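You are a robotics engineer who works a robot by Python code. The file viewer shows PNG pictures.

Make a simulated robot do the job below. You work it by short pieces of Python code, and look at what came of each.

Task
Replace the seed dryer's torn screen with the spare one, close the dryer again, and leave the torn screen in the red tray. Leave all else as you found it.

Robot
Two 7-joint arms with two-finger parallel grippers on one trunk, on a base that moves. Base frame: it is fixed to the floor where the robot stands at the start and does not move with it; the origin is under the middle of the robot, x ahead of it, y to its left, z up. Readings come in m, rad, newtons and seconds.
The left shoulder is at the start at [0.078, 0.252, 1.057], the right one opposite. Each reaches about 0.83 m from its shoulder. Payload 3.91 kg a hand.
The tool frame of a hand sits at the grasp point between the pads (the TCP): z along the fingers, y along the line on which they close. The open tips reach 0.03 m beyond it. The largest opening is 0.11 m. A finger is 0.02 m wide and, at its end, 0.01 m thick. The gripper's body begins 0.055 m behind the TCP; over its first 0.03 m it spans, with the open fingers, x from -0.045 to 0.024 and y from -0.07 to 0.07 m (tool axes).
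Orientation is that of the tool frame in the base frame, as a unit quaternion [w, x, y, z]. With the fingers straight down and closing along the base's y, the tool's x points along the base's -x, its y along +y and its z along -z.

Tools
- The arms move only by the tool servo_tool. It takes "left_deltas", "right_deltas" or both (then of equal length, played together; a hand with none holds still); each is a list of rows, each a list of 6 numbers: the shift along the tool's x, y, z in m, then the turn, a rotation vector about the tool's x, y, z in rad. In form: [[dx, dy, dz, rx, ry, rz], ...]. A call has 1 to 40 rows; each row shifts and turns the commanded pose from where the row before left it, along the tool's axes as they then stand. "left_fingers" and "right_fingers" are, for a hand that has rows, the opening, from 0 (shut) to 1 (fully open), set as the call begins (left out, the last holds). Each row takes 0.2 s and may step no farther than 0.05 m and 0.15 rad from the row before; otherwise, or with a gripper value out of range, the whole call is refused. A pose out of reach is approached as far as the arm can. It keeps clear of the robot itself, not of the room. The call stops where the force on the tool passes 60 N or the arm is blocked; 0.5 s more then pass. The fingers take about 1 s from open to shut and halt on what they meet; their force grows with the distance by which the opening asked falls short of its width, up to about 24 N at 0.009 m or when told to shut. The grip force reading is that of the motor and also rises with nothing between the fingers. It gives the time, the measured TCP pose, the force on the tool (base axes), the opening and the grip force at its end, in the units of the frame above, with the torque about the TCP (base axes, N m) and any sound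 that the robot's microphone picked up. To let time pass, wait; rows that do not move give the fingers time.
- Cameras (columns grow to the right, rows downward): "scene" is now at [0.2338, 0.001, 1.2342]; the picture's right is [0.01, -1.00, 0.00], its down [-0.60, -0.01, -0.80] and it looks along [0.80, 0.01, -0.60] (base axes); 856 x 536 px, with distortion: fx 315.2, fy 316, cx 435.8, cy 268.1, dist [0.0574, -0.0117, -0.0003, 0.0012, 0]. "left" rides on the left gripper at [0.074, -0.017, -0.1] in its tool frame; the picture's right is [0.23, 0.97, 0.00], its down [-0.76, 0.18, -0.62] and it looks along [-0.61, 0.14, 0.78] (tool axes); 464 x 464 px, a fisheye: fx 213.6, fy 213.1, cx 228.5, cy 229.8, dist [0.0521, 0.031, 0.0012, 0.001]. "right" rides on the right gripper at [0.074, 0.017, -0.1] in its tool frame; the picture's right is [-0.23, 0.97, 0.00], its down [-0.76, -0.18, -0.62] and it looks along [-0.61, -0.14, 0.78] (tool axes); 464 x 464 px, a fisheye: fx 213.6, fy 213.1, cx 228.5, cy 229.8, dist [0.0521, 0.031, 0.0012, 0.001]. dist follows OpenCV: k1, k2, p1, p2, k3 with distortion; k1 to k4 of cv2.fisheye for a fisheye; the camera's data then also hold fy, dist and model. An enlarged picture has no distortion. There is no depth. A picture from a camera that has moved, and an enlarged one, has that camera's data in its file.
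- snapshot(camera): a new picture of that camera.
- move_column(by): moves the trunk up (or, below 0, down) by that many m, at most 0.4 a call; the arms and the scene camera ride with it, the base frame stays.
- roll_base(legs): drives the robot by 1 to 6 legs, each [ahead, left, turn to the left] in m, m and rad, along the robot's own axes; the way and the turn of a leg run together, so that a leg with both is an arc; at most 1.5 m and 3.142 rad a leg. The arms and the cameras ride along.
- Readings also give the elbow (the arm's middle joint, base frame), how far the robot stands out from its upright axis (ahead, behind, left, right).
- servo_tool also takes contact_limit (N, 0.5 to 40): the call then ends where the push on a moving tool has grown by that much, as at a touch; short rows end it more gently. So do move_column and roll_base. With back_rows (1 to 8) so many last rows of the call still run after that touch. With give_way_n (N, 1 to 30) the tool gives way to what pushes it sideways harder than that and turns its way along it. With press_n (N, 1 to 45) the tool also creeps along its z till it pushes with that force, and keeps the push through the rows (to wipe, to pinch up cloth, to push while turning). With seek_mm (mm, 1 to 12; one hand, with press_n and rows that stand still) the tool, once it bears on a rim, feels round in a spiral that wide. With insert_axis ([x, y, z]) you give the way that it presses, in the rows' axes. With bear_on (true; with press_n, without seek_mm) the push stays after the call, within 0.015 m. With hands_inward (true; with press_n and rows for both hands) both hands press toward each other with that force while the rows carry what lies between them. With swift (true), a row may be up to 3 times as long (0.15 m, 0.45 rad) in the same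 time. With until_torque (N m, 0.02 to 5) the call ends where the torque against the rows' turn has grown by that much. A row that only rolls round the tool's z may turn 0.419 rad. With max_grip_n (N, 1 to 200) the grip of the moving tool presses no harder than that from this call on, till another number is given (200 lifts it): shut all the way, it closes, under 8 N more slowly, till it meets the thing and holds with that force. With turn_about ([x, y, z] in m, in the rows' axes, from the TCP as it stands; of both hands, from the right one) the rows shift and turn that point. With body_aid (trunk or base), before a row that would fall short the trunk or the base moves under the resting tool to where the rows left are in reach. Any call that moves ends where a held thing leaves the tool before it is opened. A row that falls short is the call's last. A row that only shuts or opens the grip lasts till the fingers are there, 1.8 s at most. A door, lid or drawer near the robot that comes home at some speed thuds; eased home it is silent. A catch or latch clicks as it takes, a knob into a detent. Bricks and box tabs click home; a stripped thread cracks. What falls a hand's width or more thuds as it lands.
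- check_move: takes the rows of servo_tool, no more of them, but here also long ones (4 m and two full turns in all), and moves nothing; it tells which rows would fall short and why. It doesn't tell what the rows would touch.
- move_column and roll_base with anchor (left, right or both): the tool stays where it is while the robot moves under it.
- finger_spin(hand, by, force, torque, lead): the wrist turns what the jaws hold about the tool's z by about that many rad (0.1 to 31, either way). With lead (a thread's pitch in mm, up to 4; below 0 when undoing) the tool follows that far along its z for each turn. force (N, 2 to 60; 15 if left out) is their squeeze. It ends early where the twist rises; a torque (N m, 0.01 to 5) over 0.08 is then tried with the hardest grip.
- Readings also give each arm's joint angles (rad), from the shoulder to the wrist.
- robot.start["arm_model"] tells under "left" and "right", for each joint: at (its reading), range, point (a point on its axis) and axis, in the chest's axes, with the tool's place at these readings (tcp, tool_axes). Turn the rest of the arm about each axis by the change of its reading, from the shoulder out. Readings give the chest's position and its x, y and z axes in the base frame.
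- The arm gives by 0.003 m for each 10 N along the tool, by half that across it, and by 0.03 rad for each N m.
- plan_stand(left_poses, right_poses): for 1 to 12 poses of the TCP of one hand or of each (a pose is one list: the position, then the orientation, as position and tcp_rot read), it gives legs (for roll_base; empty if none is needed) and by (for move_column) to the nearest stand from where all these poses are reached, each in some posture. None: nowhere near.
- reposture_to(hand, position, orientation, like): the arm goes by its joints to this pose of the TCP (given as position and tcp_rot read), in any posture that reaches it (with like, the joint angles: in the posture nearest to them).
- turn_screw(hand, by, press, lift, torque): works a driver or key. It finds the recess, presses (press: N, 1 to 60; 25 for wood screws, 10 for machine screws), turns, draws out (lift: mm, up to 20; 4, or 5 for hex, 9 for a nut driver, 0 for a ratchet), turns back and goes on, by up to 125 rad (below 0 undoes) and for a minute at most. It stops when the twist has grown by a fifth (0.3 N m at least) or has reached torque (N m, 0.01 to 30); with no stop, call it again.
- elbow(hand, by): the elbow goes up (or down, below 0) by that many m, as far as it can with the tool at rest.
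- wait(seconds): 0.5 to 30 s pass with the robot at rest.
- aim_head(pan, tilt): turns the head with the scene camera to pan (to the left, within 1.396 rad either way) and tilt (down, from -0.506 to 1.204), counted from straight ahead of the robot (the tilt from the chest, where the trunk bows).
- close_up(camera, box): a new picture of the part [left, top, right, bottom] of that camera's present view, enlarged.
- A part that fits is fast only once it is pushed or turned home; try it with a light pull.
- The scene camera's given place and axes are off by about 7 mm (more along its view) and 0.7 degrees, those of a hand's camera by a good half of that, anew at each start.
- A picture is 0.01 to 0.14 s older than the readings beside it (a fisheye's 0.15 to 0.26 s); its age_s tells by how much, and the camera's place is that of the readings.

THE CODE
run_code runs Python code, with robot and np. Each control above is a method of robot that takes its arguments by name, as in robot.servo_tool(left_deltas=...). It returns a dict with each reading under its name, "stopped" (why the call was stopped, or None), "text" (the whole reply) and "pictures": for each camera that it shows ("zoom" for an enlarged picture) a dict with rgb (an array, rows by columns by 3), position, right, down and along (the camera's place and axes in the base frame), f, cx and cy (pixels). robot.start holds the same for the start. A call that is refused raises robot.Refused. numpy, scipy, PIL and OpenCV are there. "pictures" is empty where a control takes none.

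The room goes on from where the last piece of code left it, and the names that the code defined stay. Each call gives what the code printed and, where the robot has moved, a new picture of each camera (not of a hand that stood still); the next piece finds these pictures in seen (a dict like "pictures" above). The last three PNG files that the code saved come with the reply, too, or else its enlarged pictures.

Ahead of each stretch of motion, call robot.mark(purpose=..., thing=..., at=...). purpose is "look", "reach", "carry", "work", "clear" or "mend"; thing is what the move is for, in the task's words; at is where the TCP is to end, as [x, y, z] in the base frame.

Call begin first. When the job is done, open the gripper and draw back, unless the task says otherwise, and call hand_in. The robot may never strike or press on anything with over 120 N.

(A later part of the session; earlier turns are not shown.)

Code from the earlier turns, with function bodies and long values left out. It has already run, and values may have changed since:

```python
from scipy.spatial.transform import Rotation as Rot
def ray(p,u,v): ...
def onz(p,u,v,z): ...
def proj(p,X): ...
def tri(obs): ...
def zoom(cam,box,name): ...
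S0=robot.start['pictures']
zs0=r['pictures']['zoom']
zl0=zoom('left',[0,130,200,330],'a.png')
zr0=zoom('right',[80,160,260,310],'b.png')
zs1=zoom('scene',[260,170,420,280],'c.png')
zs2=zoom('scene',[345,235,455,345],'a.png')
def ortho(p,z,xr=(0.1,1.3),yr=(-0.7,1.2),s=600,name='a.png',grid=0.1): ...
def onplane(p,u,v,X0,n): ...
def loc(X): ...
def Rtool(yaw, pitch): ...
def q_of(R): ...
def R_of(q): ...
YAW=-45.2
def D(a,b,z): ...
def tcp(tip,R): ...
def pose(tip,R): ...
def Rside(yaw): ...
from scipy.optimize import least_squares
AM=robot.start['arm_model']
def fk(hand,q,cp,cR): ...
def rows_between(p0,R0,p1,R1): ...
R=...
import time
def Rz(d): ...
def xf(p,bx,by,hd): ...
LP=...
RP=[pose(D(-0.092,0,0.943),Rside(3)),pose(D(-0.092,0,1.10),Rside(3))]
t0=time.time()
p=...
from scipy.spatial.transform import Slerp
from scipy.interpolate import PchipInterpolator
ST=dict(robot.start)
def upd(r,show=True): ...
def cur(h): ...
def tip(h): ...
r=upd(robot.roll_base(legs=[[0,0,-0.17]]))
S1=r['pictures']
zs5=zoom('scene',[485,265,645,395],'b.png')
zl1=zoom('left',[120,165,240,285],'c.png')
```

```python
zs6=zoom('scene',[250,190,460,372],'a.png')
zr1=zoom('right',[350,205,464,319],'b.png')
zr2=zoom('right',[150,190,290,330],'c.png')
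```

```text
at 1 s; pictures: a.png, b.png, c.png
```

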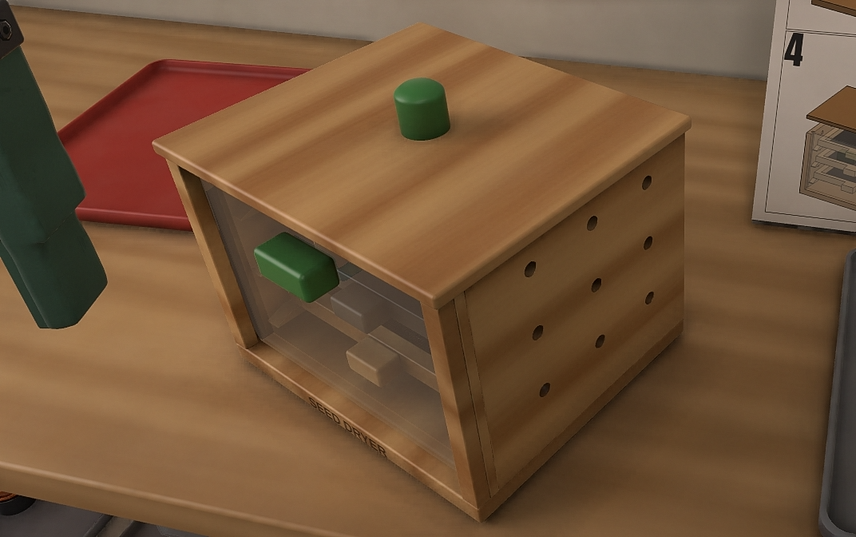

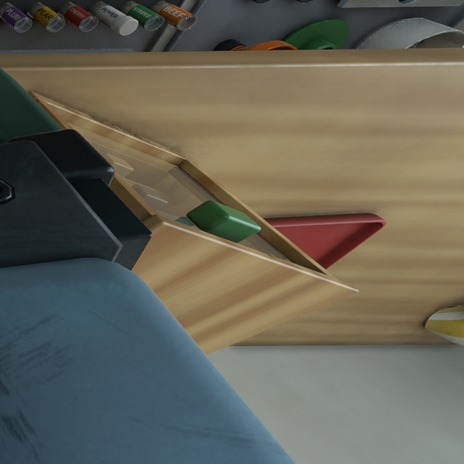

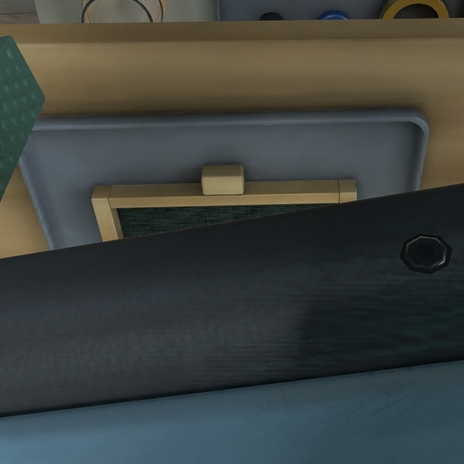

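```python
def path(h,wps,v=0.035,w=0.13,n=None,start=None,ease=True):
    # wps: list of (tip position, R); returns list of (tcp,R)
    p0,R0=start if start else cur(h)
    Ps=[p0+0.03*R0[:,2]]+[np.array(a,float) for a,_ in wps];Rs=[R0]+[b for _,b in wps]
    s=[0]
    for i in range(1,len(Ps)):
        s.append(s[-1]+max(np.linalg.norm(Ps[i]-Ps[i-1])/v,Rot.from_matrix(Rs[i-1].T@Rs[i]).magnitude()/w,1e-3))
    s=np.array(s);N=n or int(np.ceil(s[-1]))+(2 if ease else 0)
    wt=np.ones(N)
    if ease and N>=4: wt[0]=wt[-1]=0.35;wt[1]=wt[-2]=0.75
    u=np.minimum(np.cumsum(wt)/wt.sum()*s[-1],s[-1])
    P=PchipInterpolator(s,np.array(Ps))(u);RR=Slerp(s,Rot.from_matrix(Rs))(u).as_matrix()
    return [(p0,R0)]+[(P[i]-0.03*RR[i][:,2],RR[i]) for i in range(N)]
def rows(pp): return [rows_between(*pp[i],*pp[i+1]) for i in range(len(pp)-1)]
def mx(rw): a=np.array(rw);return len(a),np.linalg.norm(a[:,:3],axis=1).max().round(3),np.linalg.norm(a[:,3:],axis=1).max().round(3)
def ik_track(h,pp,q0=None):
    cp=np.array(ST['chest position']);cR=np.array(ST['chest axes']).T;q=np.array(q0 if q0 is not None else ST[h+'_joint angles']);rg=np.array(AM[h]['range']);out=[]
    for p,R in pp:
        q=np.clip(q,rg[:,0]+1e-4,rg[:,1]-1e-4);qp=q.copy()
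        def f(x):
            a,b,_=fk(h,x,cp,cR);return np.r_[(a-p)*10,Rot.from_matrix(R.T@b).as_rotvec()*2,(x-qp)*0.05]
        q=least_squares(f,q,bounds=(rg[:,0],rg[:,1])).x;out.append((q.copy(),np.linalg.norm(f(q)[:6])))
    return out
RK=Rtool(-5,40); KN=D(0,0,0.985)+0.006*np.array([np.cos(np.radians(-5)),np.sin(np.radians(-5)),0])
preK=KN-0.06*RK[:,2]+[0,0,0.01]
p0,R0=cur('left');rv=Rot.from_matrix(R0.T@RK).as_rotvec();print(rv,np.linalg.norm(rv))
for sg in (1,-1):
    rv2=rv if sg==1 else rv*(1-2*np.pi/np.linalg.norm(rv))
    Rm=R0@Rot.from_rotvec(rv2/2).as_matrix()
    pp=path('left',[((tip('left')+preK)/2+[0,0.01,0.01],Rm),(preK,RK)])
    print(sg,Rm[:,2],mx(rows(pp)),robot.check_move(left_deltas=rows(pp))['text'],ik_track('left',pp)[-1])
p0,R0=cur('right')
for nm,Rt in (('camleft',Rside(3)),('camright',Rside(3)@np.diag([-1,-1,1]))):
    pp=path('right',[([0.485,-0.03,0.955],Rt)])
    print(nm,mx(rows(pp)),robot.check_move(right_deltas=rows(pp))['text'],ik_track('right',pp)[-1])
```

```text
[-1.2939  0.0535  2.7746] 3.0619121115460675
1 [ 0.4209  0.3718 -0.8274] (26, np.float64(0.009), np.float64(0.127)) left hand would fall short: row 11, 12, 13, 14, 15, 16, 17, 18, 19, 20, 21, 22, 23, 24, 25 (row 11: joint 6, 7 at its end (1 is at the shoulder); short by 0.008 m and 0.122 rad; another posture of the arm reaches the last pose; with body_aid the robot looks for a place from which the rows are in reach) (array([ 2.9671,  0.1801, -2.5656,  2.0999, -2.8623,  0.9379, -3.002 ]), np.float64(1.7250844631941786))
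-1 [ 0.3391 -0.4701 -0.8149] (27, np.float64(0.011), np.float64(0.128)) every row is in reach (array([ 2.2707,  0.5451, -1.3713,  1.8859, -2.2439,  1.6259,  1.3328]), np.float64(8.869511235927563e-05))
camleft (18, np.float64(0.017), np.float64(0.122)) right hand would fall short: row 9, 10, 11, 12, 13, 14, 15, 16, 17, 18 (row 9: joint 4 at its end (1 is at the shoulder); short by 0.014 m and 0.122 rad; another posture of the arm reaches the last pose; with body_aid the robot looks for a place from which the rows are in reach) (array([ 2.556 , -0.1403, -2.2018,  2.2304, -2.8623,  1.8907,  0.8423]), np.float64(0.0001449072023548748))
camright (20, np.float64(0.014), np.float64(0.123)) right hand would fall short: row 10, 11, 12, 13, 14, 15, 16, 17, 18, 19, 20 (row 10: the arm would meet the robot's body; short by 0.005 m and 0.052 rad; another posture of the arm reaches the last pose; with body_aid the robot looks for a place from which the rows are in reach) (array([ 2.706 , -0.2573, -2.281 ,  2.2304, -2.7245,  1.822 , -2.1024]), np.float64(8.4708007688628e-05))
at 1 s; pictures: scene
```

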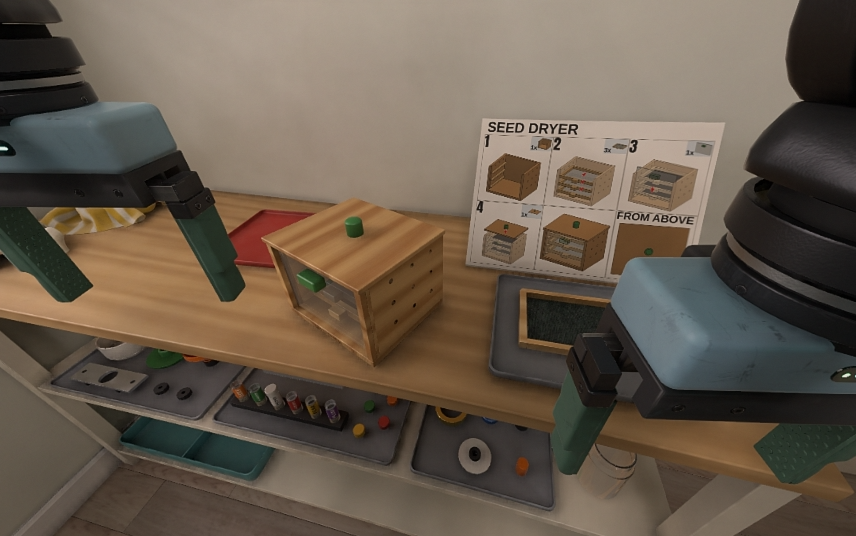

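```python
p0,R0=cur('left');rv=Rot.from_matrix(R0.T@RK).as_rotvec();rv2=rv*(1-2*np.pi/np.linalg.norm(rv))
Rm=R0@Rot.from_rotvec(rv2/2).as_matrix()
pp=path('left',[((tip('left')+preK)/2+[0,0.01,0.01],Rm),(preK,RK)],w=0.145)
print(mx(rows(pp)))
robot.mark(purpose='reach',thing="seed dryer's lid",at=[float(x) for x in tcp(KN,RK)])
r=upd(robot.servo_tool(left_deltas=rows(pp),left_fingers=0.5));S2=r['pictures'];print(preK)
zl2=zoom('left',[110,20,350,260],'a.png')
zs7=zoom('scene',[270,140,420,280],'b.png')
```

```text
(25, np.float64(0.011), np.float64(0.139))
stopped: None t 6.5
left tip [0.641  0.0179 1.0312] F [0.6, 0.6, 0.0] T [0.0, 0.0, -0.01] w 0.0554 g 0.1 q [2.377, 0.559, -1.501, 1.887, -2.178, 1.553, 1.396] el [0.4319, 0.331, 1.1302]
right tip [ 0.3084 -0.1945  1.0171] F [-0.1, -0.4, 1.5] T [0.01, 0.04, -0.02] w 0.1099 g 0.1 q [2.211, 0.572, -0.984, 2.232, -1.105, 2.009, -1.358] el [0.2917, -0.467, 1.0912]
base [-0.0037, 0.0, -0.173] chest [0.0591, -0.0103, 1.069]
[0.6411 0.0173 1.0336]
at 7 s; pictures: scene, left, a.png, b.png
```

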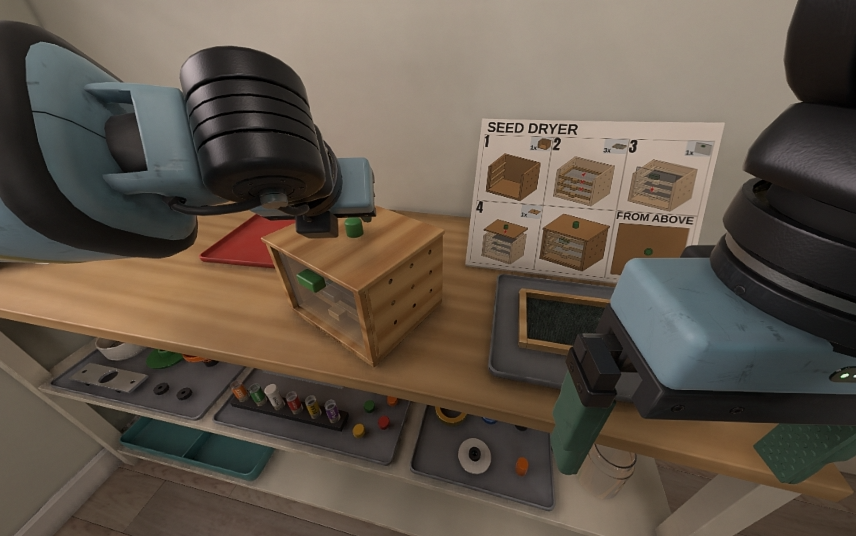

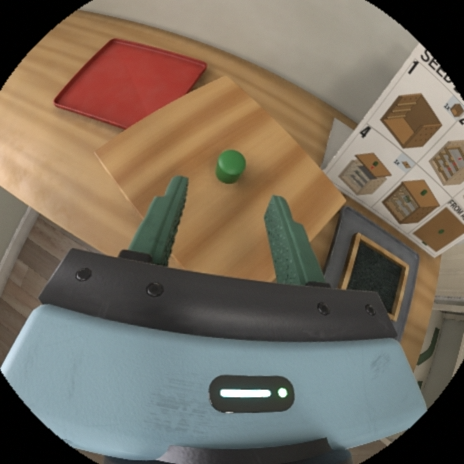

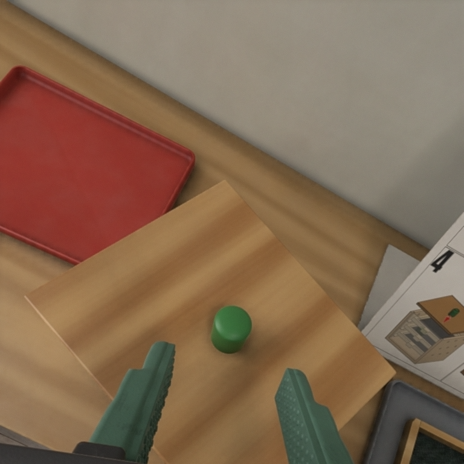

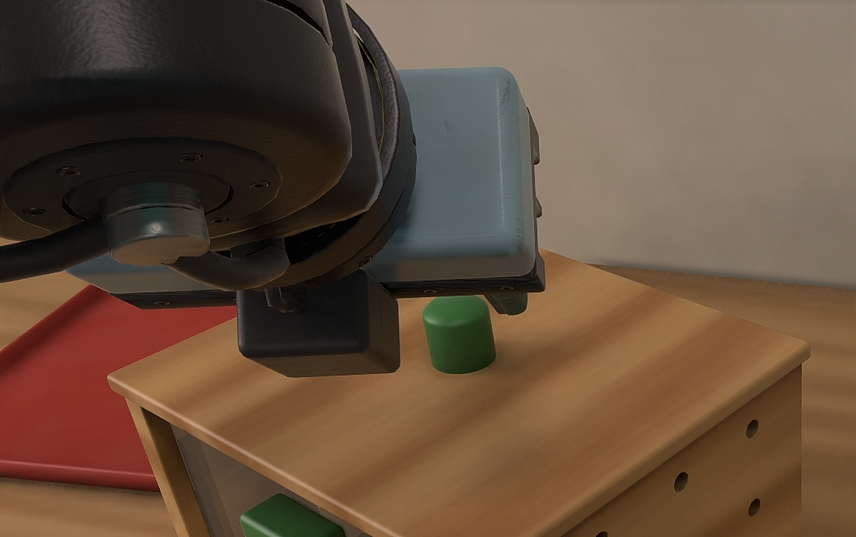

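```python
CAMR={'left':np.array([[0.23,0.97,0],[-0.76,0.18,-0.62],[-0.61,0.14,0.78]])}
def camaxes(p): return np.stack([p['right'],p['down'],p['along']],1)
OBS=[]  # (name, cam, pic, parent pic, u, v)
def add(cam,pic,par,d):
    for n,uv in d.items(): OBS.append((n,cam,pic,par,*uv))
add('scene',zs0,S0['scene'],dict(lidFL=(165,122),lidFR=(428,296),lidBR=(678,142),lidBL=(408,27),knob=(415,92),botFR=(433,515)))
add('scene',zs6,S1['scene'],dict(lidFL=(152,143),lidFR=(436,299),lidBR=(692,118),lidBL=(418,22),knob=(419,89),botFR=(481,523),redBL=(160,59)))
add('scene',zs2,S0['scene'],dict(botFL=(237,303)))
add('scene',zs1,S0['scene'],dict(redBL=(417,145),redFL=(150,333)))
add('left',zl0,S0['left'],dict(lidFR=(208,194),lidBR=(108,277),botFR=(303,128),botFL=(421,239)))
add('left',zl1,S1['left'],dict(botFR=(136,25),botFL=(414,262)))
add('left',zl2,S2['left'],dict(lidFL=(24,297),lidBR=(396,371),lidBL=(226,179),knob=(232,323),redBL=(19,66)))
add('right',zr1,S1['right'],dict(lidFL=(359,291),lidFR=(163,222),botFR=(31,91),redFL=(386,220)))
print(camaxes(zl2),camaxes(S2['left']))
CAL={c:np.zeros(6) for c in ('scene','left','right')}
def corr(cam,pic,par=None,cal=None):
    x=(cal or CAL)[cam];Rc=camaxes(par if par is not None else pic);dR=Rot.from_rotvec(Rc@x[3:]).as_matrix()
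    q=dict(pic);q['position']=pic['position']+Rc@x[:3]
    for k in ('right','down','along'): q[k]=dR@pic[k]
    return q
def BA():
    global CAL,PTS
    names=sorted({o[0] for o in OBS});names=[n for n in names if sum(o[0]==n for o in OBS)>1]
    X0=[tri([(o[2],o[4],o[5]) for o in OBS if o[0]==n])[0] for n in names]
    cams=['scene','left','right'];sig=np.r_[[.005,.005,.008],[.008]*3,[.003]*3,[.005]*3,[.003]*3,[.005]*3]
    ob=[o for o in OBS if o[0] in names];pre=[(ray(o[2],o[4],o[5]),camaxes(o[3]),cams.index(o[1]),names.index(o[0])) for o in ob]
    def f(x):
        res=[x[:18]/sig];P=x[18:].reshape(-1,3)
        for (o,d),Rc,ci,ni in pre:
            c=x[ci*6:ci*6+6];o2=o+Rc@c[:3];d2=d+np.cross(Rc@c[3:],d);v=P[ni]-o2
            res.append(np.cross(v,d2)/(0.0006+0.0015*np.linalg.norm(v)))
        return np.concatenate(res)
    s=least_squares(f,np.r_[np.zeros(18),np.ravel(X0)],loss='soft_l1',f_scale=2.0)
    CAL={c:s.x[i*6:i*6+6] for i,c in enumerate(cams)};PTS=dict(zip(names,s.x[18:].reshape(-1,3)))
    sd=np.sqrt(np.diag(np.linalg.inv(s.jac.T@s.jac)))[18:].reshape(-1,3)
    for c in cams: print(c,CAL[c])
    for n,e in zip(names,sd): print(n,PTS[n],e)
    e=np.linalg.norm(s.fun[18:].reshape(-1,3),axis=1);print([(o[0],o[1],round(float(v),1)) for o,v in zip(ob,e) if v>1.5])
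BA()
p,R=cur('left')
for sy in (-1,1): print([proj(corr('left',zl2,S2['left']),p+R@[sx*0.007,sy*0.0277,0.03])[0] for sx in (1,-1)],[proj(zl2,p+R@[sx*0.007,sy*0.0277,0.03])[0] for sx in (1,-1)])
zl3=zoom('left',[160,130,300,270],'a.png')
zl4=zoom('left',[310,190,440,330],'b.png')
zl5=zoom('left',[40,10,220,190],'c.png')
```

```text
Traceback (most recent call last):
  File "code14", line 8, in <module>
    add('scene',zs6,S1['scene'],dict(lidFL=(152,143),lidFR=(436,299),lidBR=(692,118),lidBL=(418,22),knob=(419,89),botFR=(481,523),redBL=(160,59)))
                    ~~^^^^^^^^^
KeyError: 'scene'
at 7 s; pictures: none, as the robot has not moved
```

```python
print(S1.keys(),S2.keys(),seen.keys())
print(camaxes(zl0),camaxes(S0['left']))
OBS=[]
def add(cam,pic,d):
    for n,uv in d.items(): OBS.append((n,cam,pic,pic,*uv))
add('scene',zs0,dict(lidFL=(165,122),lidFR=(428,296),lidBR=(678,142),lidBL=(408,27),knob=(415,92),botFR=(433,515)))
add('scene',zs6,dict(lidFL=(152,143),lidFR=(436,299),lidBR=(692,118),lidBL=(418,22),knob=(419,89),botFR=(481,523),redBL=(160,59)))
add('scene',zs2,dict(botFL=(237,303)))
add('scene',zs1,dict(redBL=(417,145),redFL=(150,333)))
add('left',zl0,dict(lidFR=(208,194),lidBR=(108,277),botFR=(303,128),botFL=(421,239)))
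add('left',zl1,dict(botFR=(136,25),botFL=(414,262)))
add('left',zl2,dict(lidFL=(24,297),lidBR=(396,371),lidBL=(226,179),knob=(232,323),redBL=(19,66)))
add('right',zr1,dict(lidFL=(359,291),lidFR=(163,222),botFR=(31,91),redFL=(386,220)))
CAL={c:np.zeros(6) for c in ('scene','left','right')}
def corr(cam,pic):
    x=CAL[cam];Rc=camaxes(pic);dR=Rot.from_rotvec(Rc@x[3:]).as_matrix()
    q=dict(pic);q['position']=pic['position']+Rc@x[:3]
    for k in ('right','down','along'): q[k]=dR@pic[k]
    return q
def BA():
    global CAL,PTS
    names=sorted({o[0] for o in OBS});names=[n for n in names if sum(o[0]==n for o in OBS)>1]
    X0=[tri([(o[2],o[4],o[5]) for o in OBS if o[0]==n])[0] for n in names]
    cams=['scene','left','right'];sig=np.r_[[.005,.005,.008],[.008]*3,[.003]*3,[.005]*3,[.003]*3,[.005]*3]
    ob=[o for o in OBS if o[0] in names];pre=[(ray(o[2],o[4],o[5]),camaxes(o[3]),cams.index(o[1]),names.index(o[0])) for o in ob]
    def f(x):
        res=[x[:18]/sig];P=x[18:].reshape(-1,3)
        for (o,d),Rc,ci,ni in pre:
            c=x[ci*6:ci*6+6];o2=o+Rc@c[:3];d2=d+np.cross(Rc@c[3:],d);v=P[ni]-o2
            res.append(np.cross(v,d2)/(0.0005+0.001*np.linalg.norm(v)))
        return np.concatenate(res)
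    s=least_squares(f,np.r_[np.zeros(18),np.ravel(X0)],loss='soft_l1',f_scale=2.0)
    CAL={c:s.x[i*6:i*6+6] for i,c in enumerate(cams)};PTS=dict(zip(names,s.x[18:].reshape(-1,3)))
    sd=np.sqrt(np.diag(np.linalg.inv(s.jac.T@s.jac)))[18:].reshape(-1,3)
    for c in cams: print(c,CAL[c])
    for n,e in zip(names,sd): print(n,PTS[n],e)
    e=np.linalg.norm(s.fun[18:].reshape(-1,3),axis=1);print([(o[0],o[1],round(float(v),1)) for o,v in zip(ob,e) if v>1.5])
BA()
p,R=cur('left')
for sy in (-1,1): print([proj(corr('left',zl2),p+R@[sx*0.007,sy*0.0277,0.03])[0] for sx in (1,-1)],[proj(zl2,p+R@[sx*0.007,sy*0.0277,0.03])[0] for sx in (1,-1)])
zl3=zoom('left',[160,130,300,270],'a.png')
zl4=zoom('left',[310,190,440,330],'b.png')
zl5=zoom('left',[40,10,220,190],'c.png')
```

```text
dict_keys([]) dict_keys([]) dict_keys(['scene', 'right', 'left'])
[[-0.2281  0.761   0.6073]
 [ 0.9736  0.1789  0.1414]
 [-0.001   0.6236 -0.7818]] [[-0.2281  0.761   0.6073]
 [ 0.9736  0.1789  0.1414]
 [-0.001   0.6236 -0.7818]]
scene [ 0.0045 -0.0035  0.0134  0.0079 -0.0092  0.0023]
left [-0.0021  0.0002  0.0039 -0.0062 -0.0006  0.0058]
right [ 0.0031  0.0036 -0.0025 -0.0054  0.0055  0.0018]
botFL [0.6903 0.1486 0.833 ] [0.0043 0.0009 0.005 ]
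botFR [0.5516 0.0038 0.8246] [0.0021 0.001  0.0042]
knob [0.6858 0.0143 1.0031] [0.0025 0.0011 0.0033]
lidBL [0.8258 0.0241 0.9798] [0.0051 0.0012 0.0042]
lidBR [ 0.6789 -0.1275  0.9768] [0.0024 0.0016 0.0033]
lidFL [0.6961 0.1529 0.979 ] [0.0024 0.0014 0.0033]
lidFR [0.5492 0.0042 0.9767] [0.0019 0.001  0.0031]
redBL [1.0926 0.2943 0.8477] [0.0152 0.007  0.009 ]
redFL [0.895  0.3758 0.8368] [0.0127 0.0084 0.0083]
[('botFR', 'left', 3.2), ('botFR', 'left', 1.8)]
[array([179.576 , 351.3408]), array([176.5006, 375.3569])] [array([177.0079, 354.9013]), array([174.0155, 378.1024])]
[array([285.8651, 372.7983]), array([277.0106, 394.3662])] [array([280.4066, 376.2471]), array([271.9792, 397.1231])]
at 7 s; pictures: a.png, b.png, c.png
```

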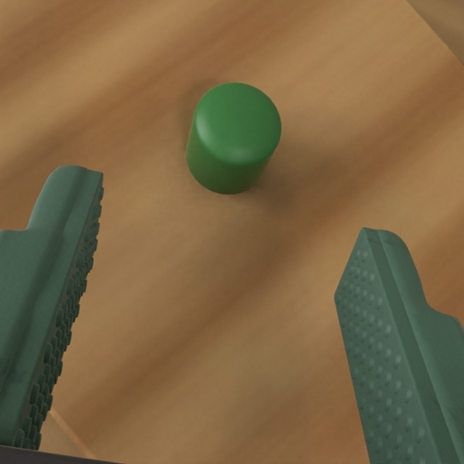

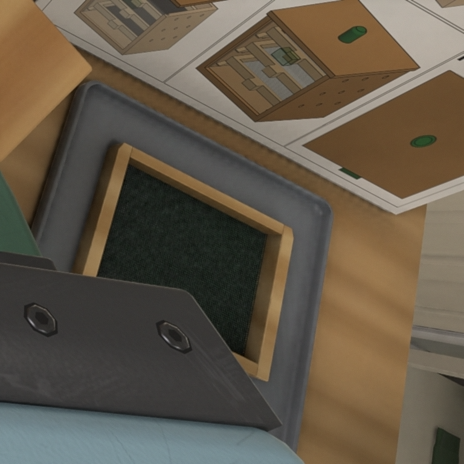

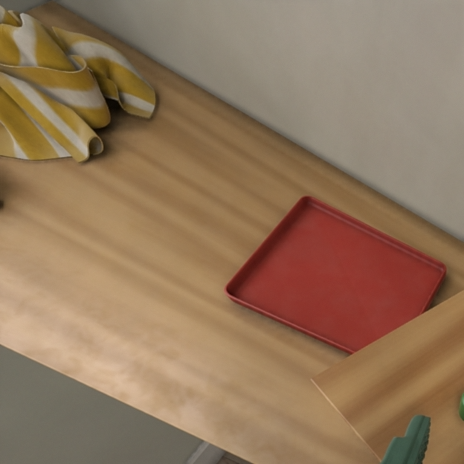

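```python
OBS=[o for o in OBS if o[0] not in('botFR','botFL')]
add('left',zl3,dict(knob=(238,121)))
add('left',zl4,dict(lidBR=(92,69),spBL=(120,142),spBR=(295,229),spFR=(267,382)))
add('left',zl5,dict(lidFL=(309,379),redBL=(305,195),redFL=(224,290)))
add('scene',zs5,dict(spBL=(251,94),spFL=(245,315)))
add('right',zr2,dict(spFL=(357,192),spFR=(91,198)))
add('right',zr0,dict(spFL=(350,258)))
FING=[('left',zl3,cur('left'),0.0554,[((1,1),(364,228)),((-1,1),(335,292)),((1,-1),(103,173))])]
LEVEL=[['lidFL','lidFR','lidBR','lidBL'],['spFL','spFR','spBL']]
RECT=[('lidFL','lidFR','lidBR'),('lidFR','lidBR','lidBL'),('lidBR','lidBL','lidFL'),('spBL','spFL','spFR')]
VERT=[];FIX=[]
def BA():
    global CAL,PTS
    names=sorted({o[0] for o in OBS});names=[n for n in names if sum(o[0]==n for o in OBS)>1]
    X0=[tri([(o[2],o[4],o[5]) for o in OBS if o[0]==n])[0] for n in names]
    cams=['scene','left','right'];sig=np.r_[[.005,.005,.008],[.008]*3,[.003]*3,[.005]*3,[.003]*3,[.005]*3,.0015,.001,.001]
    ob=[o for o in OBS if o[0] in names];pre=[(ray(o[2],o[4],o[5]),camaxes(o[3]),cams.index(o[1]),names.index(o[0])) for o in ob]
    fpre=[(ray(pic,*uv),camaxes(pic),cams.index(c),pr,w,sg) for c,pic,pr,w,l in FING for sg,uv in l]
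    ix=names.index
    def f(x):
        res=[x[:21]/sig];P=x[21:].reshape(-1,3)
        for (o,d),Rc,ci,ni in pre:
            c=x[ci*6:ci*6+6];o2=o+Rc@c[:3];d2=d+np.cross(Rc@c[3:],d);v=P[ni]-o2
            res.append(np.cross(v,d2)/(0.0005+0.0015*np.linalg.norm(v)))
        for (o,d),Rc,ci,(p,R),w,sg in fpre:
            c=x[ci*6:ci*6+6];o2=o+Rc@c[:3];d2=d+np.cross(Rc@c[3:],d);v=p+R@[sg[0]*(0.009+x[18]),sg[1]*(w/2+0.0005+x[19]),0.03+x[20]]-o2
            res.append(np.cross(v,d2)/0.0005)
        for L in LEVEL: z=P[[ix(n) for n in L],2];res.append((z-z.mean())/0.0004)
        for a,b,c in RECT: u=P[ix(a)]-P[ix(b)];v=P[ix(c)]-P[ix(b)];res.append([u@v/np.linalg.norm(u)/np.linalg.norm(v)/0.005])
        for L in VERT: z=P[[ix(n) for n in L],:2];res.append((z-z.mean(0)).ravel()/0.0005)
        for n,dv,val,sd in FIX: res.append([(P[ix(n)]@dv-val)/sd])
        return np.concatenate(res)
    s=least_squares(f,np.r_[np.zeros(21),np.ravel(X0)],loss='soft_l1',f_scale=2.0)
    CAL={c:s.x[i*6:i*6+6] for i,c in enumerate(cams)};PTS=dict(zip(names,s.x[21:].reshape(-1,3)))
    sd=np.sqrt(np.diag(np.linalg.inv(s.jac.T@s.jac)))[21:].reshape(-1,3)
    for c in cams: print(c,CAL[c])
    print('finger',s.x[18:21])
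    for n,e in zip(names,sd): print(n,PTS[n],e)
    e=np.linalg.norm(s.fun[21:21+3*len(ob)].reshape(-1,3),axis=1);print([(o[0],o[1],round(float(v),1)) for o,v in zip(ob,e) if v>1.5])
BA()
p,R=cur('left');print(R.T@(zl3['position']-p))
```

```text
scene [ 0.006  -0.003   0.0111  0.0074 -0.0097  0.003 ]
left [-0.0006  0.0009  0.0027 -0.0063 -0.0036  0.0097]
right [ 0.0026  0.0031 -0.0041 -0.0052  0.0026  0.0016]
finger [0.0003 0.0008 0.0007]
knob [0.6861 0.0131 1.0027] [0.0018 0.0007 0.0028]
lidBL [0.8288 0.0226 0.9778] [0.0023 0.0011 0.0025]
lidBR [ 0.6772 -0.1283  0.9777] [0.0015 0.0014 0.0025]
lidFL [0.6979 0.1537 0.9777] [0.0017 0.001  0.0025]
lidFR [0.5468 0.0032 0.9777] [0.0012 0.0009 0.0025]
redBL [1.1057 0.2999 0.8421] [0.0162 0.0077 0.0095]
redFL [0.9036 0.3814 0.8314] [0.0063 0.0052 0.0055]
spBL [ 0.6755 -0.275   0.8372] [0.0025 0.0023 0.0036]
spFL [ 0.5527 -0.2261  0.8371] [0.0025 0.0018 0.0036]
spFR [ 0.4848 -0.3967  0.8371] [0.0022 0.0031 0.0036]
[('lidBL', 'scene', 1.6), ('lidFR', 'left', 1.7)]
[ 0.0753 -0.0173 -0.0988]
at 7 s; pictures: none, as the robot has not moved
```

```python
C=np.mean([PTS[k] for k in ('lidFL','lidFR','lidBR','lidBL')],0);print(C)
hK=np.array([np.cos(np.radians(-5)),np.sin(np.radians(-5)),0])
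KN=np.array([0.6866,0.013,0.9905])+0.006*hK
def go(h,wps,fing=None,show=True,extra={},**kw):
    rw=rows(path(h,wps,**kw));a={h+'_deltas':rw}
    if fing is not None: a[h+'_fingers']=fing
    return upd(robot.servo_tool(**a,**extra),show)
def grip(h,val,**kw): return upd(robot.servo_tool(**{h+'_deltas':[[0]*6],h+'_fingers':val},**kw))
def mark(purpose,thing,t,R): robot.mark(purpose=purpose,thing=thing,at=[float(x) for x in tcp(t,R)])
r=go('left',[(KN,RK)],v=0.02);print(KN)
zl6=zoom('left',[160,130,300,270],'a.png')
```

```text
[0.6877 0.0128 0.9777]
stopped: None t 8.2
left tip [0.6933 0.0128 0.993 ] F [0.4, -0.1, -0.4] T [0.0, -0.04, 0.0] w 0.0554 g 0.1 q [2.314, 0.525, -1.567, 1.728, -2.25, 1.401, 1.337] el [0.4376, 0.3234, 1.1079]
right tip [ 0.3083 -0.1944  1.0171] F [0.0, 0.1, 0.0] T [0.03, 0.04, -0.02] w 0.1099 g 0.0 q [2.213, 0.572, -0.983, 2.231, -1.105, 2.011, -1.358] el [0.2917, -0.467, 1.0912]
base [-0.0037, 0.0, -0.173] chest [0.0591, -0.0102, 1.0685]
[0.6926 0.0125 0.9905]
at 8 s; pictures: scene, left, a.png
```

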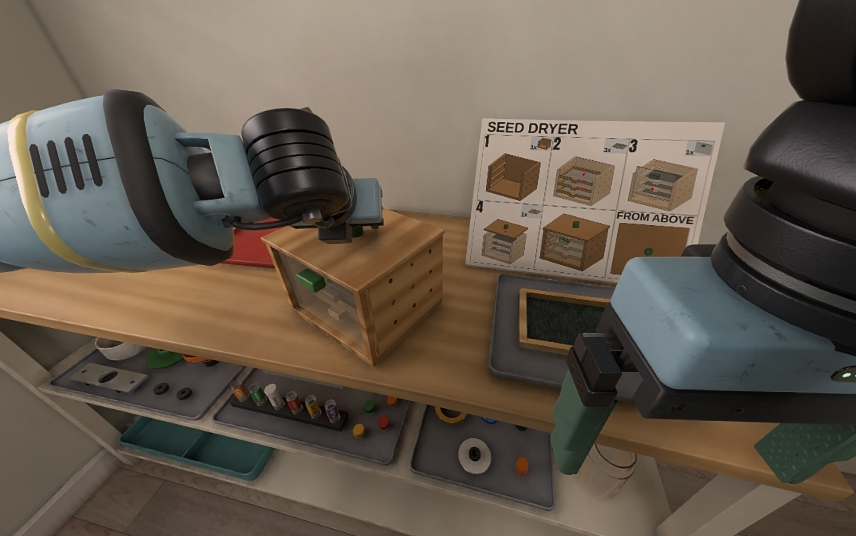

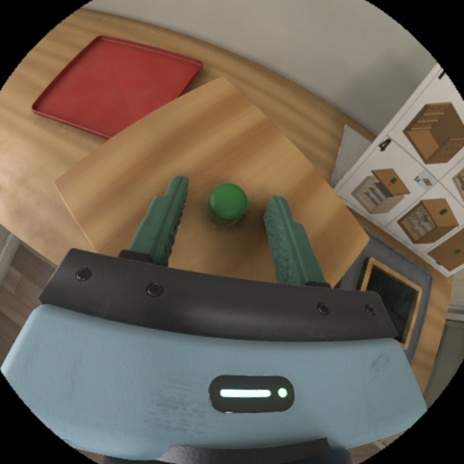

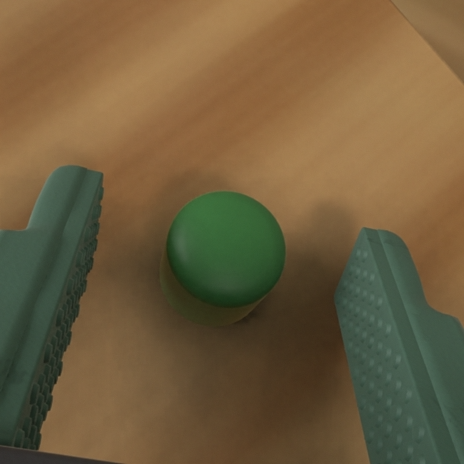

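```python
zl7=zoom('left',[20,110,150,240],'a.png')
zl8=zoom('left',[150,20,280,150],'b.png')
zl9=zoom('left',[320,200,440,320],'c.png')
Lknob=seen['left']
```

```text
at 8 s; pictures: a.png, b.png, c.png
```

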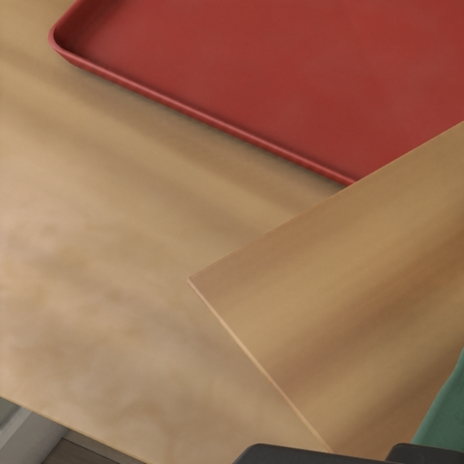

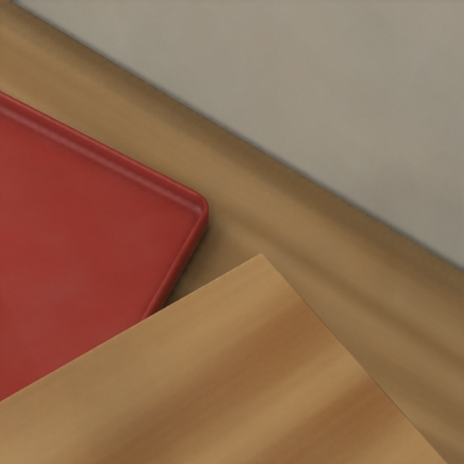

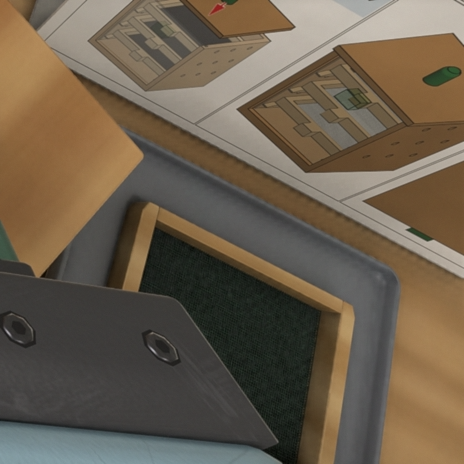

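```python
add('left',zl6,dict(knob=(226,248)))
add('left',zl7,dict(lidFL=(186,279),redFL=(47,40)))
add('left',zl8,dict(lidBL=(262,253)))
add('left',zl9,dict(lidBR=(145,155),spBL=(146,200),spBR=(356,306)))
BA()
C=np.mean([PTS[k] for k in ('lidFL','lidFR','lidBR','lidBL')],0);print(C)
b_=PTS['lidFL']-PTS['lidFR']+PTS['lidBL']-PTS['lidBR'];a_=PTS['lidBL']-PTS['lidFL']+PTS['lidBR']-PTS['lidFR'];print(np.degrees(np.arctan2(a_[1],a_[0])),np.degrees(np.arctan2(b_[1],b_[0])),np.linalg.norm(a_)/2,np.linalg.norm(b_)/2)
r=grip('left',0.0)
LIDGRASP=(tip('left'),cur('left')[1])
ortho(corr('left',Lknob),0.821,xr=(0.5,1.3),yr=(-0.1,1.0),s=800,name='a.png')
ortho(corr('scene',S0['scene']),0.821,xr=(0.5,1.3),yr=(-0.1,1.0),s=800,name='b.png')
```

```text
scene [ 0.0062 -0.0033  0.0114  0.0072 -0.0108  0.0043]
left [-0.0004  0.0009  0.0026 -0.0057 -0.0041  0.0088]
right [ 0.0032  0.0035 -0.0038 -0.0054  0.0026  0.0016]
finger [0.0003 0.0009 0.0007]
knob [0.6862 0.0134 1.0028] [0.0014 0.0006 0.0026]
lidBL [0.8288 0.0226 0.9781] [0.002  0.0009 0.0024]
lidBR [ 0.6765 -0.1279  0.978 ] [0.0014 0.0012 0.0024]
lidFL [0.6987 0.154  0.9779] [0.0015 0.0009 0.0024]
lidFR [0.5469 0.0035 0.9779] [0.0012 0.0009 0.0024]
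redBL [1.1034 0.2994 0.8438] [0.0152 0.0073 0.009 ]
redFL [0.9077 0.3846 0.8296] [0.005  0.0045 0.0047]
spBL [ 0.6742 -0.2735  0.838 ] [0.002  0.0021 0.0033]
spBR [ 0.6096 -0.4128  0.8576] [0.0022 0.0157 0.0105]
spFL [ 0.5526 -0.2254  0.8379] [0.0023 0.0017 0.0033]
spFR [ 0.4853 -0.3959  0.8378] [0.002  0.0029 0.0033]
[('lidBL', 'scene', 1.8), ('lidFL', 'left', 1.8), ('spBR', 'left', 1.9), ('lidFL', 'left', 1.8), ('lidBR', 'left', 1.6), ('spBR', 'left', 1.8)]
[0.6877 0.0131 0.978 ]
-45.33355953357214 44.71526478259497 0.18475139295045187 0.21399272974459346
stopped: None t 8.9
left tip [0.6935 0.0124 0.9928] F [-0.2, -0.4, 0.3] T [-0.01, 0.02, -0.03] w 0.0254 g 23.5 q [2.314, 0.525, -1.567, 1.728, -2.25, 1.401, 1.335] el [0.4376, 0.3234, 1.1079]
right tip [ 0.3084 -0.1944  1.0171] F [-0.1, 0.7, 0.6] T [0.0, -0.01, -0.01] w 0.1099 g 0.0 q [2.213, 0.572, -0.983, 2.231, -1.105, 2.011, -1.358] el [0.2917, -0.467, 1.0912]
base [-0.0037, 0.0, -0.173] chest [0.0592, -0.0102, 1.0685]
at 9 s; pictures: scene, left, a.png, b.png
```

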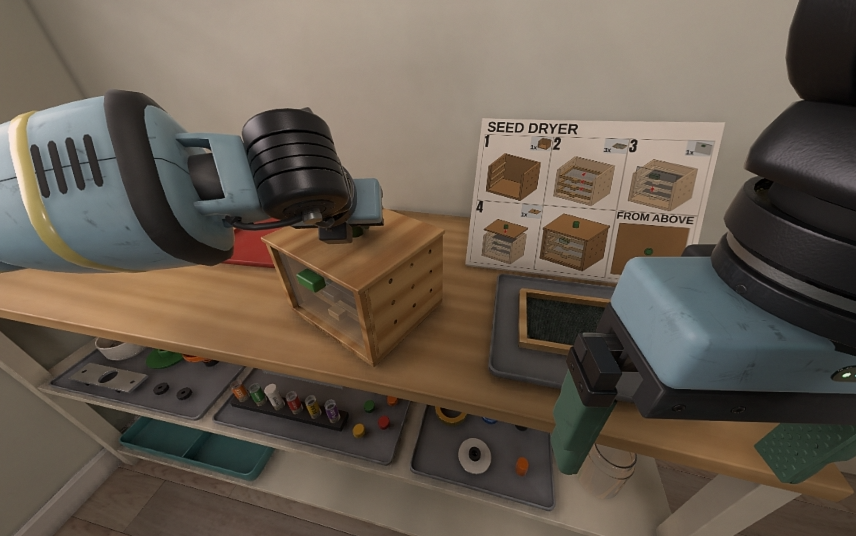

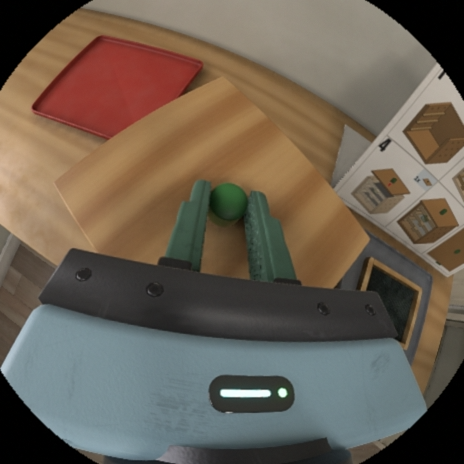

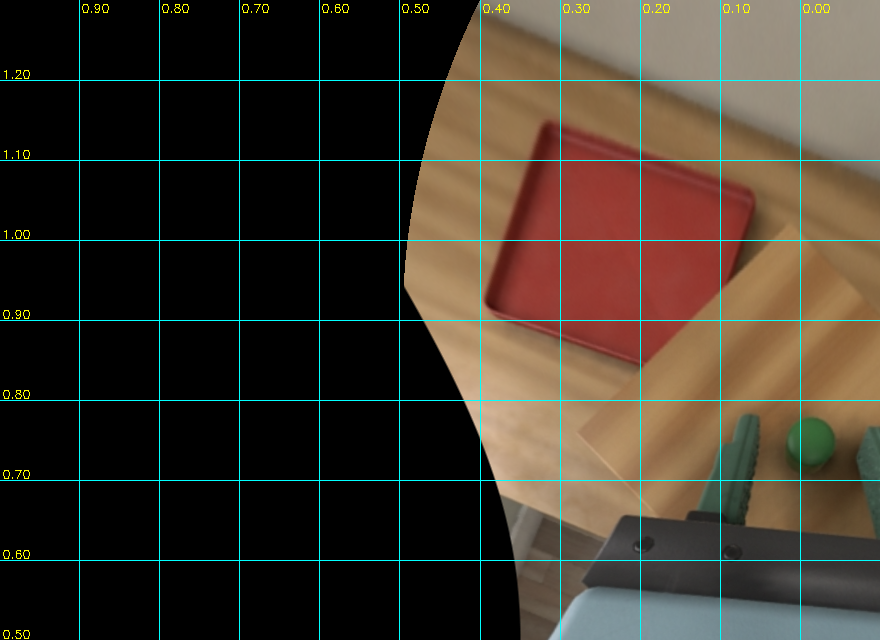

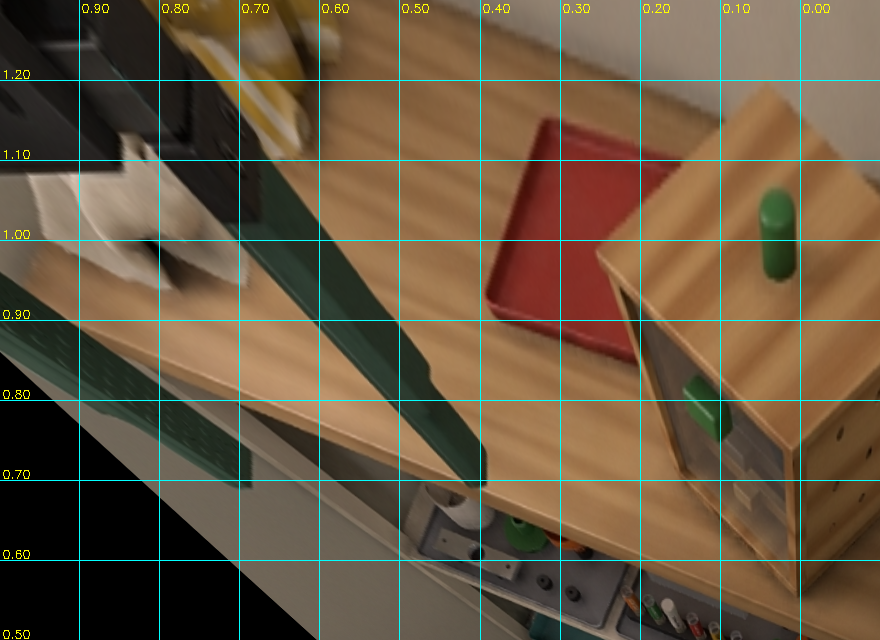

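```python
OBS=[o for o in OBS if o[0]!='spBR']
mark('carry',"seed dryer's lid",LIDGRASP[0]+[0,0,0.045],RK)
r=go('left',[(LIDGRASP[0]+[0,0,0.045],LIDGRASP[1])],v=0.012)
RK2=Rtool(19,40);LIDREST=np.array([0.839,0.506,0.875])
pp=path('left',[([0.76,0.30,1.035],Rtool(10,40)),([0.832,0.49,0.93],RK2),(LIDREST,RK2)])
print(mx(rows(pp)),robot.check_move(left_deltas=rows(pp))['text'])
z=zoom('scene',[250,150,460,372],'a.png')
```

```text
stopped: None t 10.5
left tip [0.6927 0.0116 1.0387] F [-0.6, -0.4, -2.4] T [0.01, 0.05, 0.03] w 0.0253 g 23.5 q [2.374, 0.513, -1.515, 1.689, -2.183, 1.443, 1.272] el [0.4341, 0.3193, 1.1308]
right tip [ 0.3085 -0.1944  1.017 ] F [-0.4, 0.1, -0.9] T [-0.01, -0.01, 0.0] w 0.1099 g 0.0 q [2.213, 0.572, -0.983, 2.231, -1.105, 2.011, -1.358] el [0.2917, -0.467, 1.0912]
base [-0.0037, 0.0, -0.173] chest [0.0593, -0.0102, 1.0685]
(19, np.float64(0.038), np.float64(0.031)) every row is in reach
at 11 s; pictures: scene, left, a.png
```

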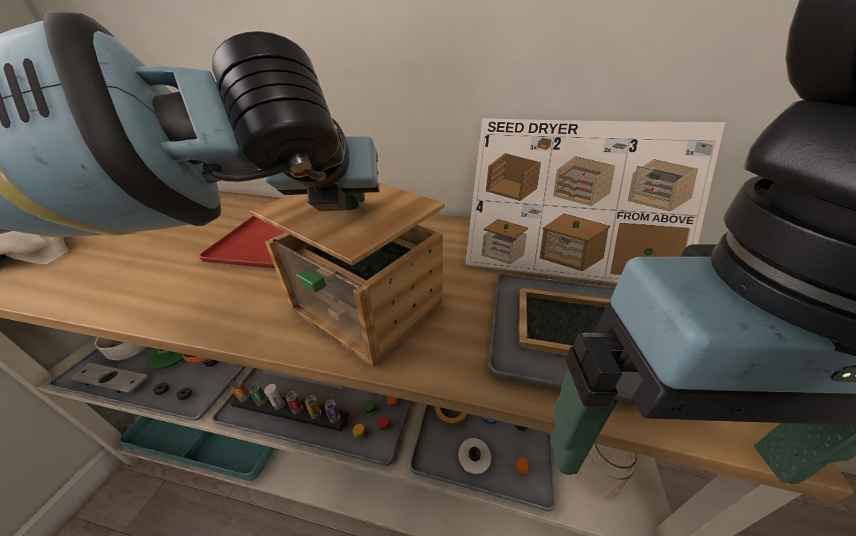

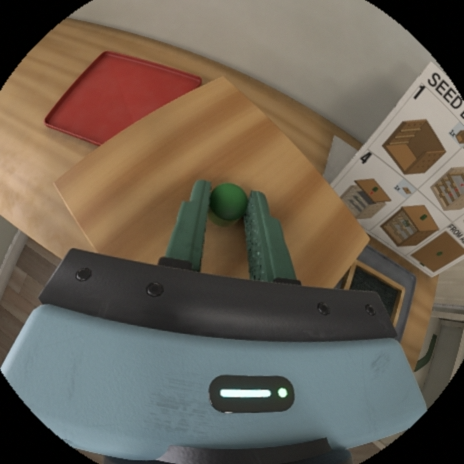

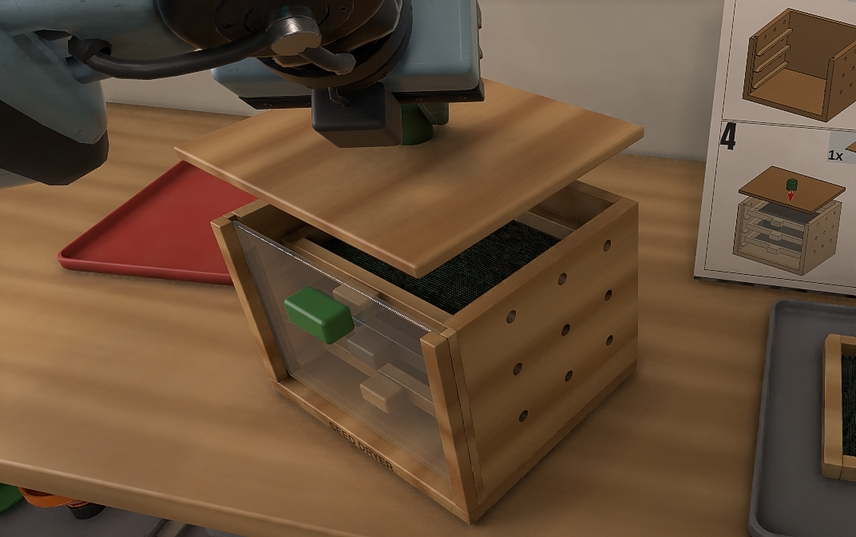

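```python
mark('carry',"seed dryer's lid",LIDREST-[0,0,0.028],RK2)
r=go('left',[([0.76,0.30,1.035],Rtool(10,40)),([0.832,0.49,0.93],RK2),(LIDREST-[0,0,0.005],RK2)])
r=go('left',[(LIDREST-[0,0,0.04],RK2)],v=0.003,ease=False,extra=dict(contact_limit=3.0));print(r['text'])
z=zoom('scene',[40,180,260,330],'a.png')
```

```text
stopped: None t 14.8
left tip [0.8401 0.5084 0.8665] F [0.3, -0.2, -3.4] T [-0.03, 0.04, 0.01] w 0.0253 g 24.2 q [2.046, 0.969, -1.567, 0.89, -2.066, 0.721, 0.677] el [0.3737, 0.4503, 1.0367]
right tip [ 0.3085 -0.1942  1.0171] F [-0.6, 0.1, -0.6] T [0.02, 0.0, -0.03] w 0.1099 g 0.1 q [2.213, 0.571, -0.983, 2.231, -1.103, 2.011, -1.358] el [0.2914, -0.468, 1.0937]
base [-0.0037, 0.0, -0.173] chest [0.0593, -0.01, 1.0682]
stopped: stopped in row 9 (left hand): the force on the tool changed by as much as was asked; the commanded pose now lies on the row's line, as far along as the tool got t 17.0
left tip [0.8385 0.5046 0.8495] F [0.0, 0.8, -2.6] T [0.02, 0.04, -0.01] w 0.0253 g 24.2 q [2.014, 0.969, -1.569, 0.902, -2.094, 0.698, 0.719] el [0.3728, 0.4508, 1.0315]
right tip [ 0.3085 -0.1943  1.017 ] F [0.2, -0.1, 0.1] T [0.03, -0.04, 0.0] w 0.1099 g 0.0 q [2.213, 0.571, -0.983, 2.231, -1.103, 2.011, -1.358] el [0.2947, -0.4706, 1.094]
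base [-0.0037, 0.0, -0.173] chest [0.0594, -0.0101, 1.0682]
time: 17.0
left_position: [0.8168, 0.4971, 0.8688]
left_tcp_rot: [-0.07, 0.894, 0.151, 0.416]
left_contact_force: [0.0, 0.8, -2.6]
left_wrist_torque: [0.02, 0.04, -0.01]
left_gripper_width: 0.0253
left_gripper_force: 24.2
left_joint angles: [2.014, 0.969, -1.569, 0.902, -2.094, 0.698, 0.719]
left_elbow: [0.3728, 0.4508, 1.0315]
right_position: [0.3085, -0.1944, 1.047]
right_tcp_rot: [0.0, 0.086, 0.996, 0.001]
right_contact_force: [0.2, -0.1, 0.1]
right_wrist_torque: [0.03, -0.04, 0.0]
right_gripper_width: 0.1099
right_gripper_force: 0.0
right_joint angles: [2.213, 0.571, -0.983, 2.231, -1.103, 2.011, -1.358]
right_elbow: [0.2947, -0.4706, 1.094]
left joints allow a turn about the tool's z of: [3.84, -2.443]
trunk travel left (down, up): [-0.319, 0.195]
robot x, y, heading: [-0.0037, 0.0, -0.173]
stands out: [0.755, 0.313, 0.666, 0.486]
chest position: [0.0594, -0.0101, 1.0682]
chest axes: [[0.8298, -0.1452, -0.5389], [0.1723, 0.985, -0.0001], [0.5308, -0.0927, 0.8424]]
head pan, tilt: [0.01, 0.644]
stopped in row 9 (left hand): the force on the tool changed by as much as was asked; the commanded pose now lies on the row's line, as far along as the tool got
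at 17 s; pictures: scene, left, a.png
```

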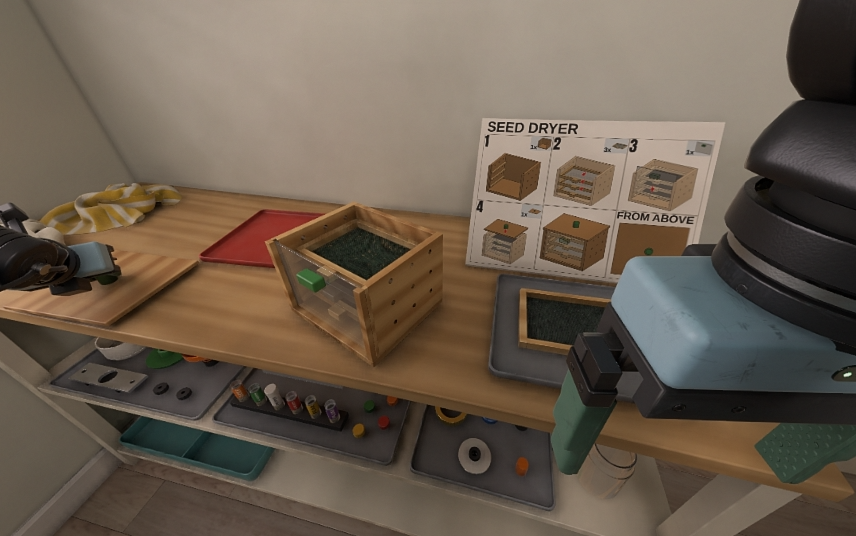

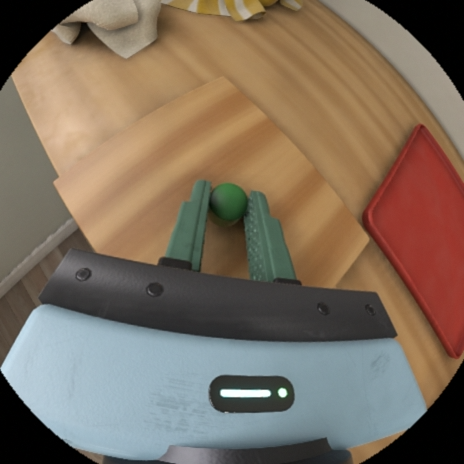

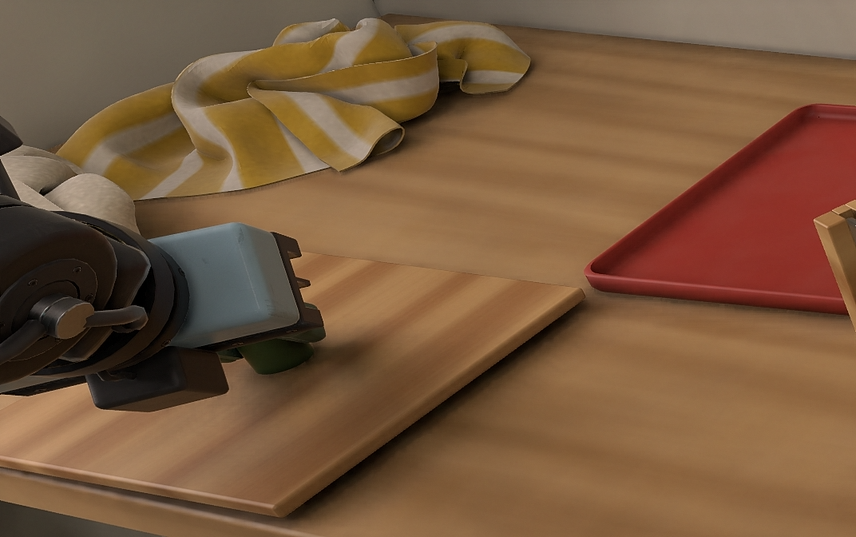

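```python
r=upd(robot.servo_tool(left_deltas=[list(cur('left')[1].T@[0,0,-0.0015])+[0,0,0],[0]*6,[0]*6]))
zs8=zoom('scene',[255,195,455,320],'a.png')
zs9=zoom('scene',[255,225,335,285],'b.png')
zs10=zoom('scene',[320,265,400,325],'c.png')
```

```text
stopped: None t 17.7
left tip [0.8388 0.5045 0.8493] F [0.7, 0.3, 1.4] T [0.06, -0.05, 0.2] w 0.0253 g 24.3 q [2.012, 0.967, -1.569, 0.899, -2.093, 0.693, 0.714] el [0.3725, 0.4497, 1.0273]
right tip [ 0.3082 -0.1945  1.0171] F [0.5, 0.5, 0.0] T [0.02, -0.02, 0.01] w 0.1099 g 0.0 q [2.213, 0.571, -0.983, 2.231, -1.103, 2.011, -1.358] el [0.2926, -0.4678, 1.0948]
base [-0.0037, 0.0, -0.173] chest [0.059, -0.0103, 1.0683]
at 18 s; pictures: scene, a.png, b.png, c.png
```

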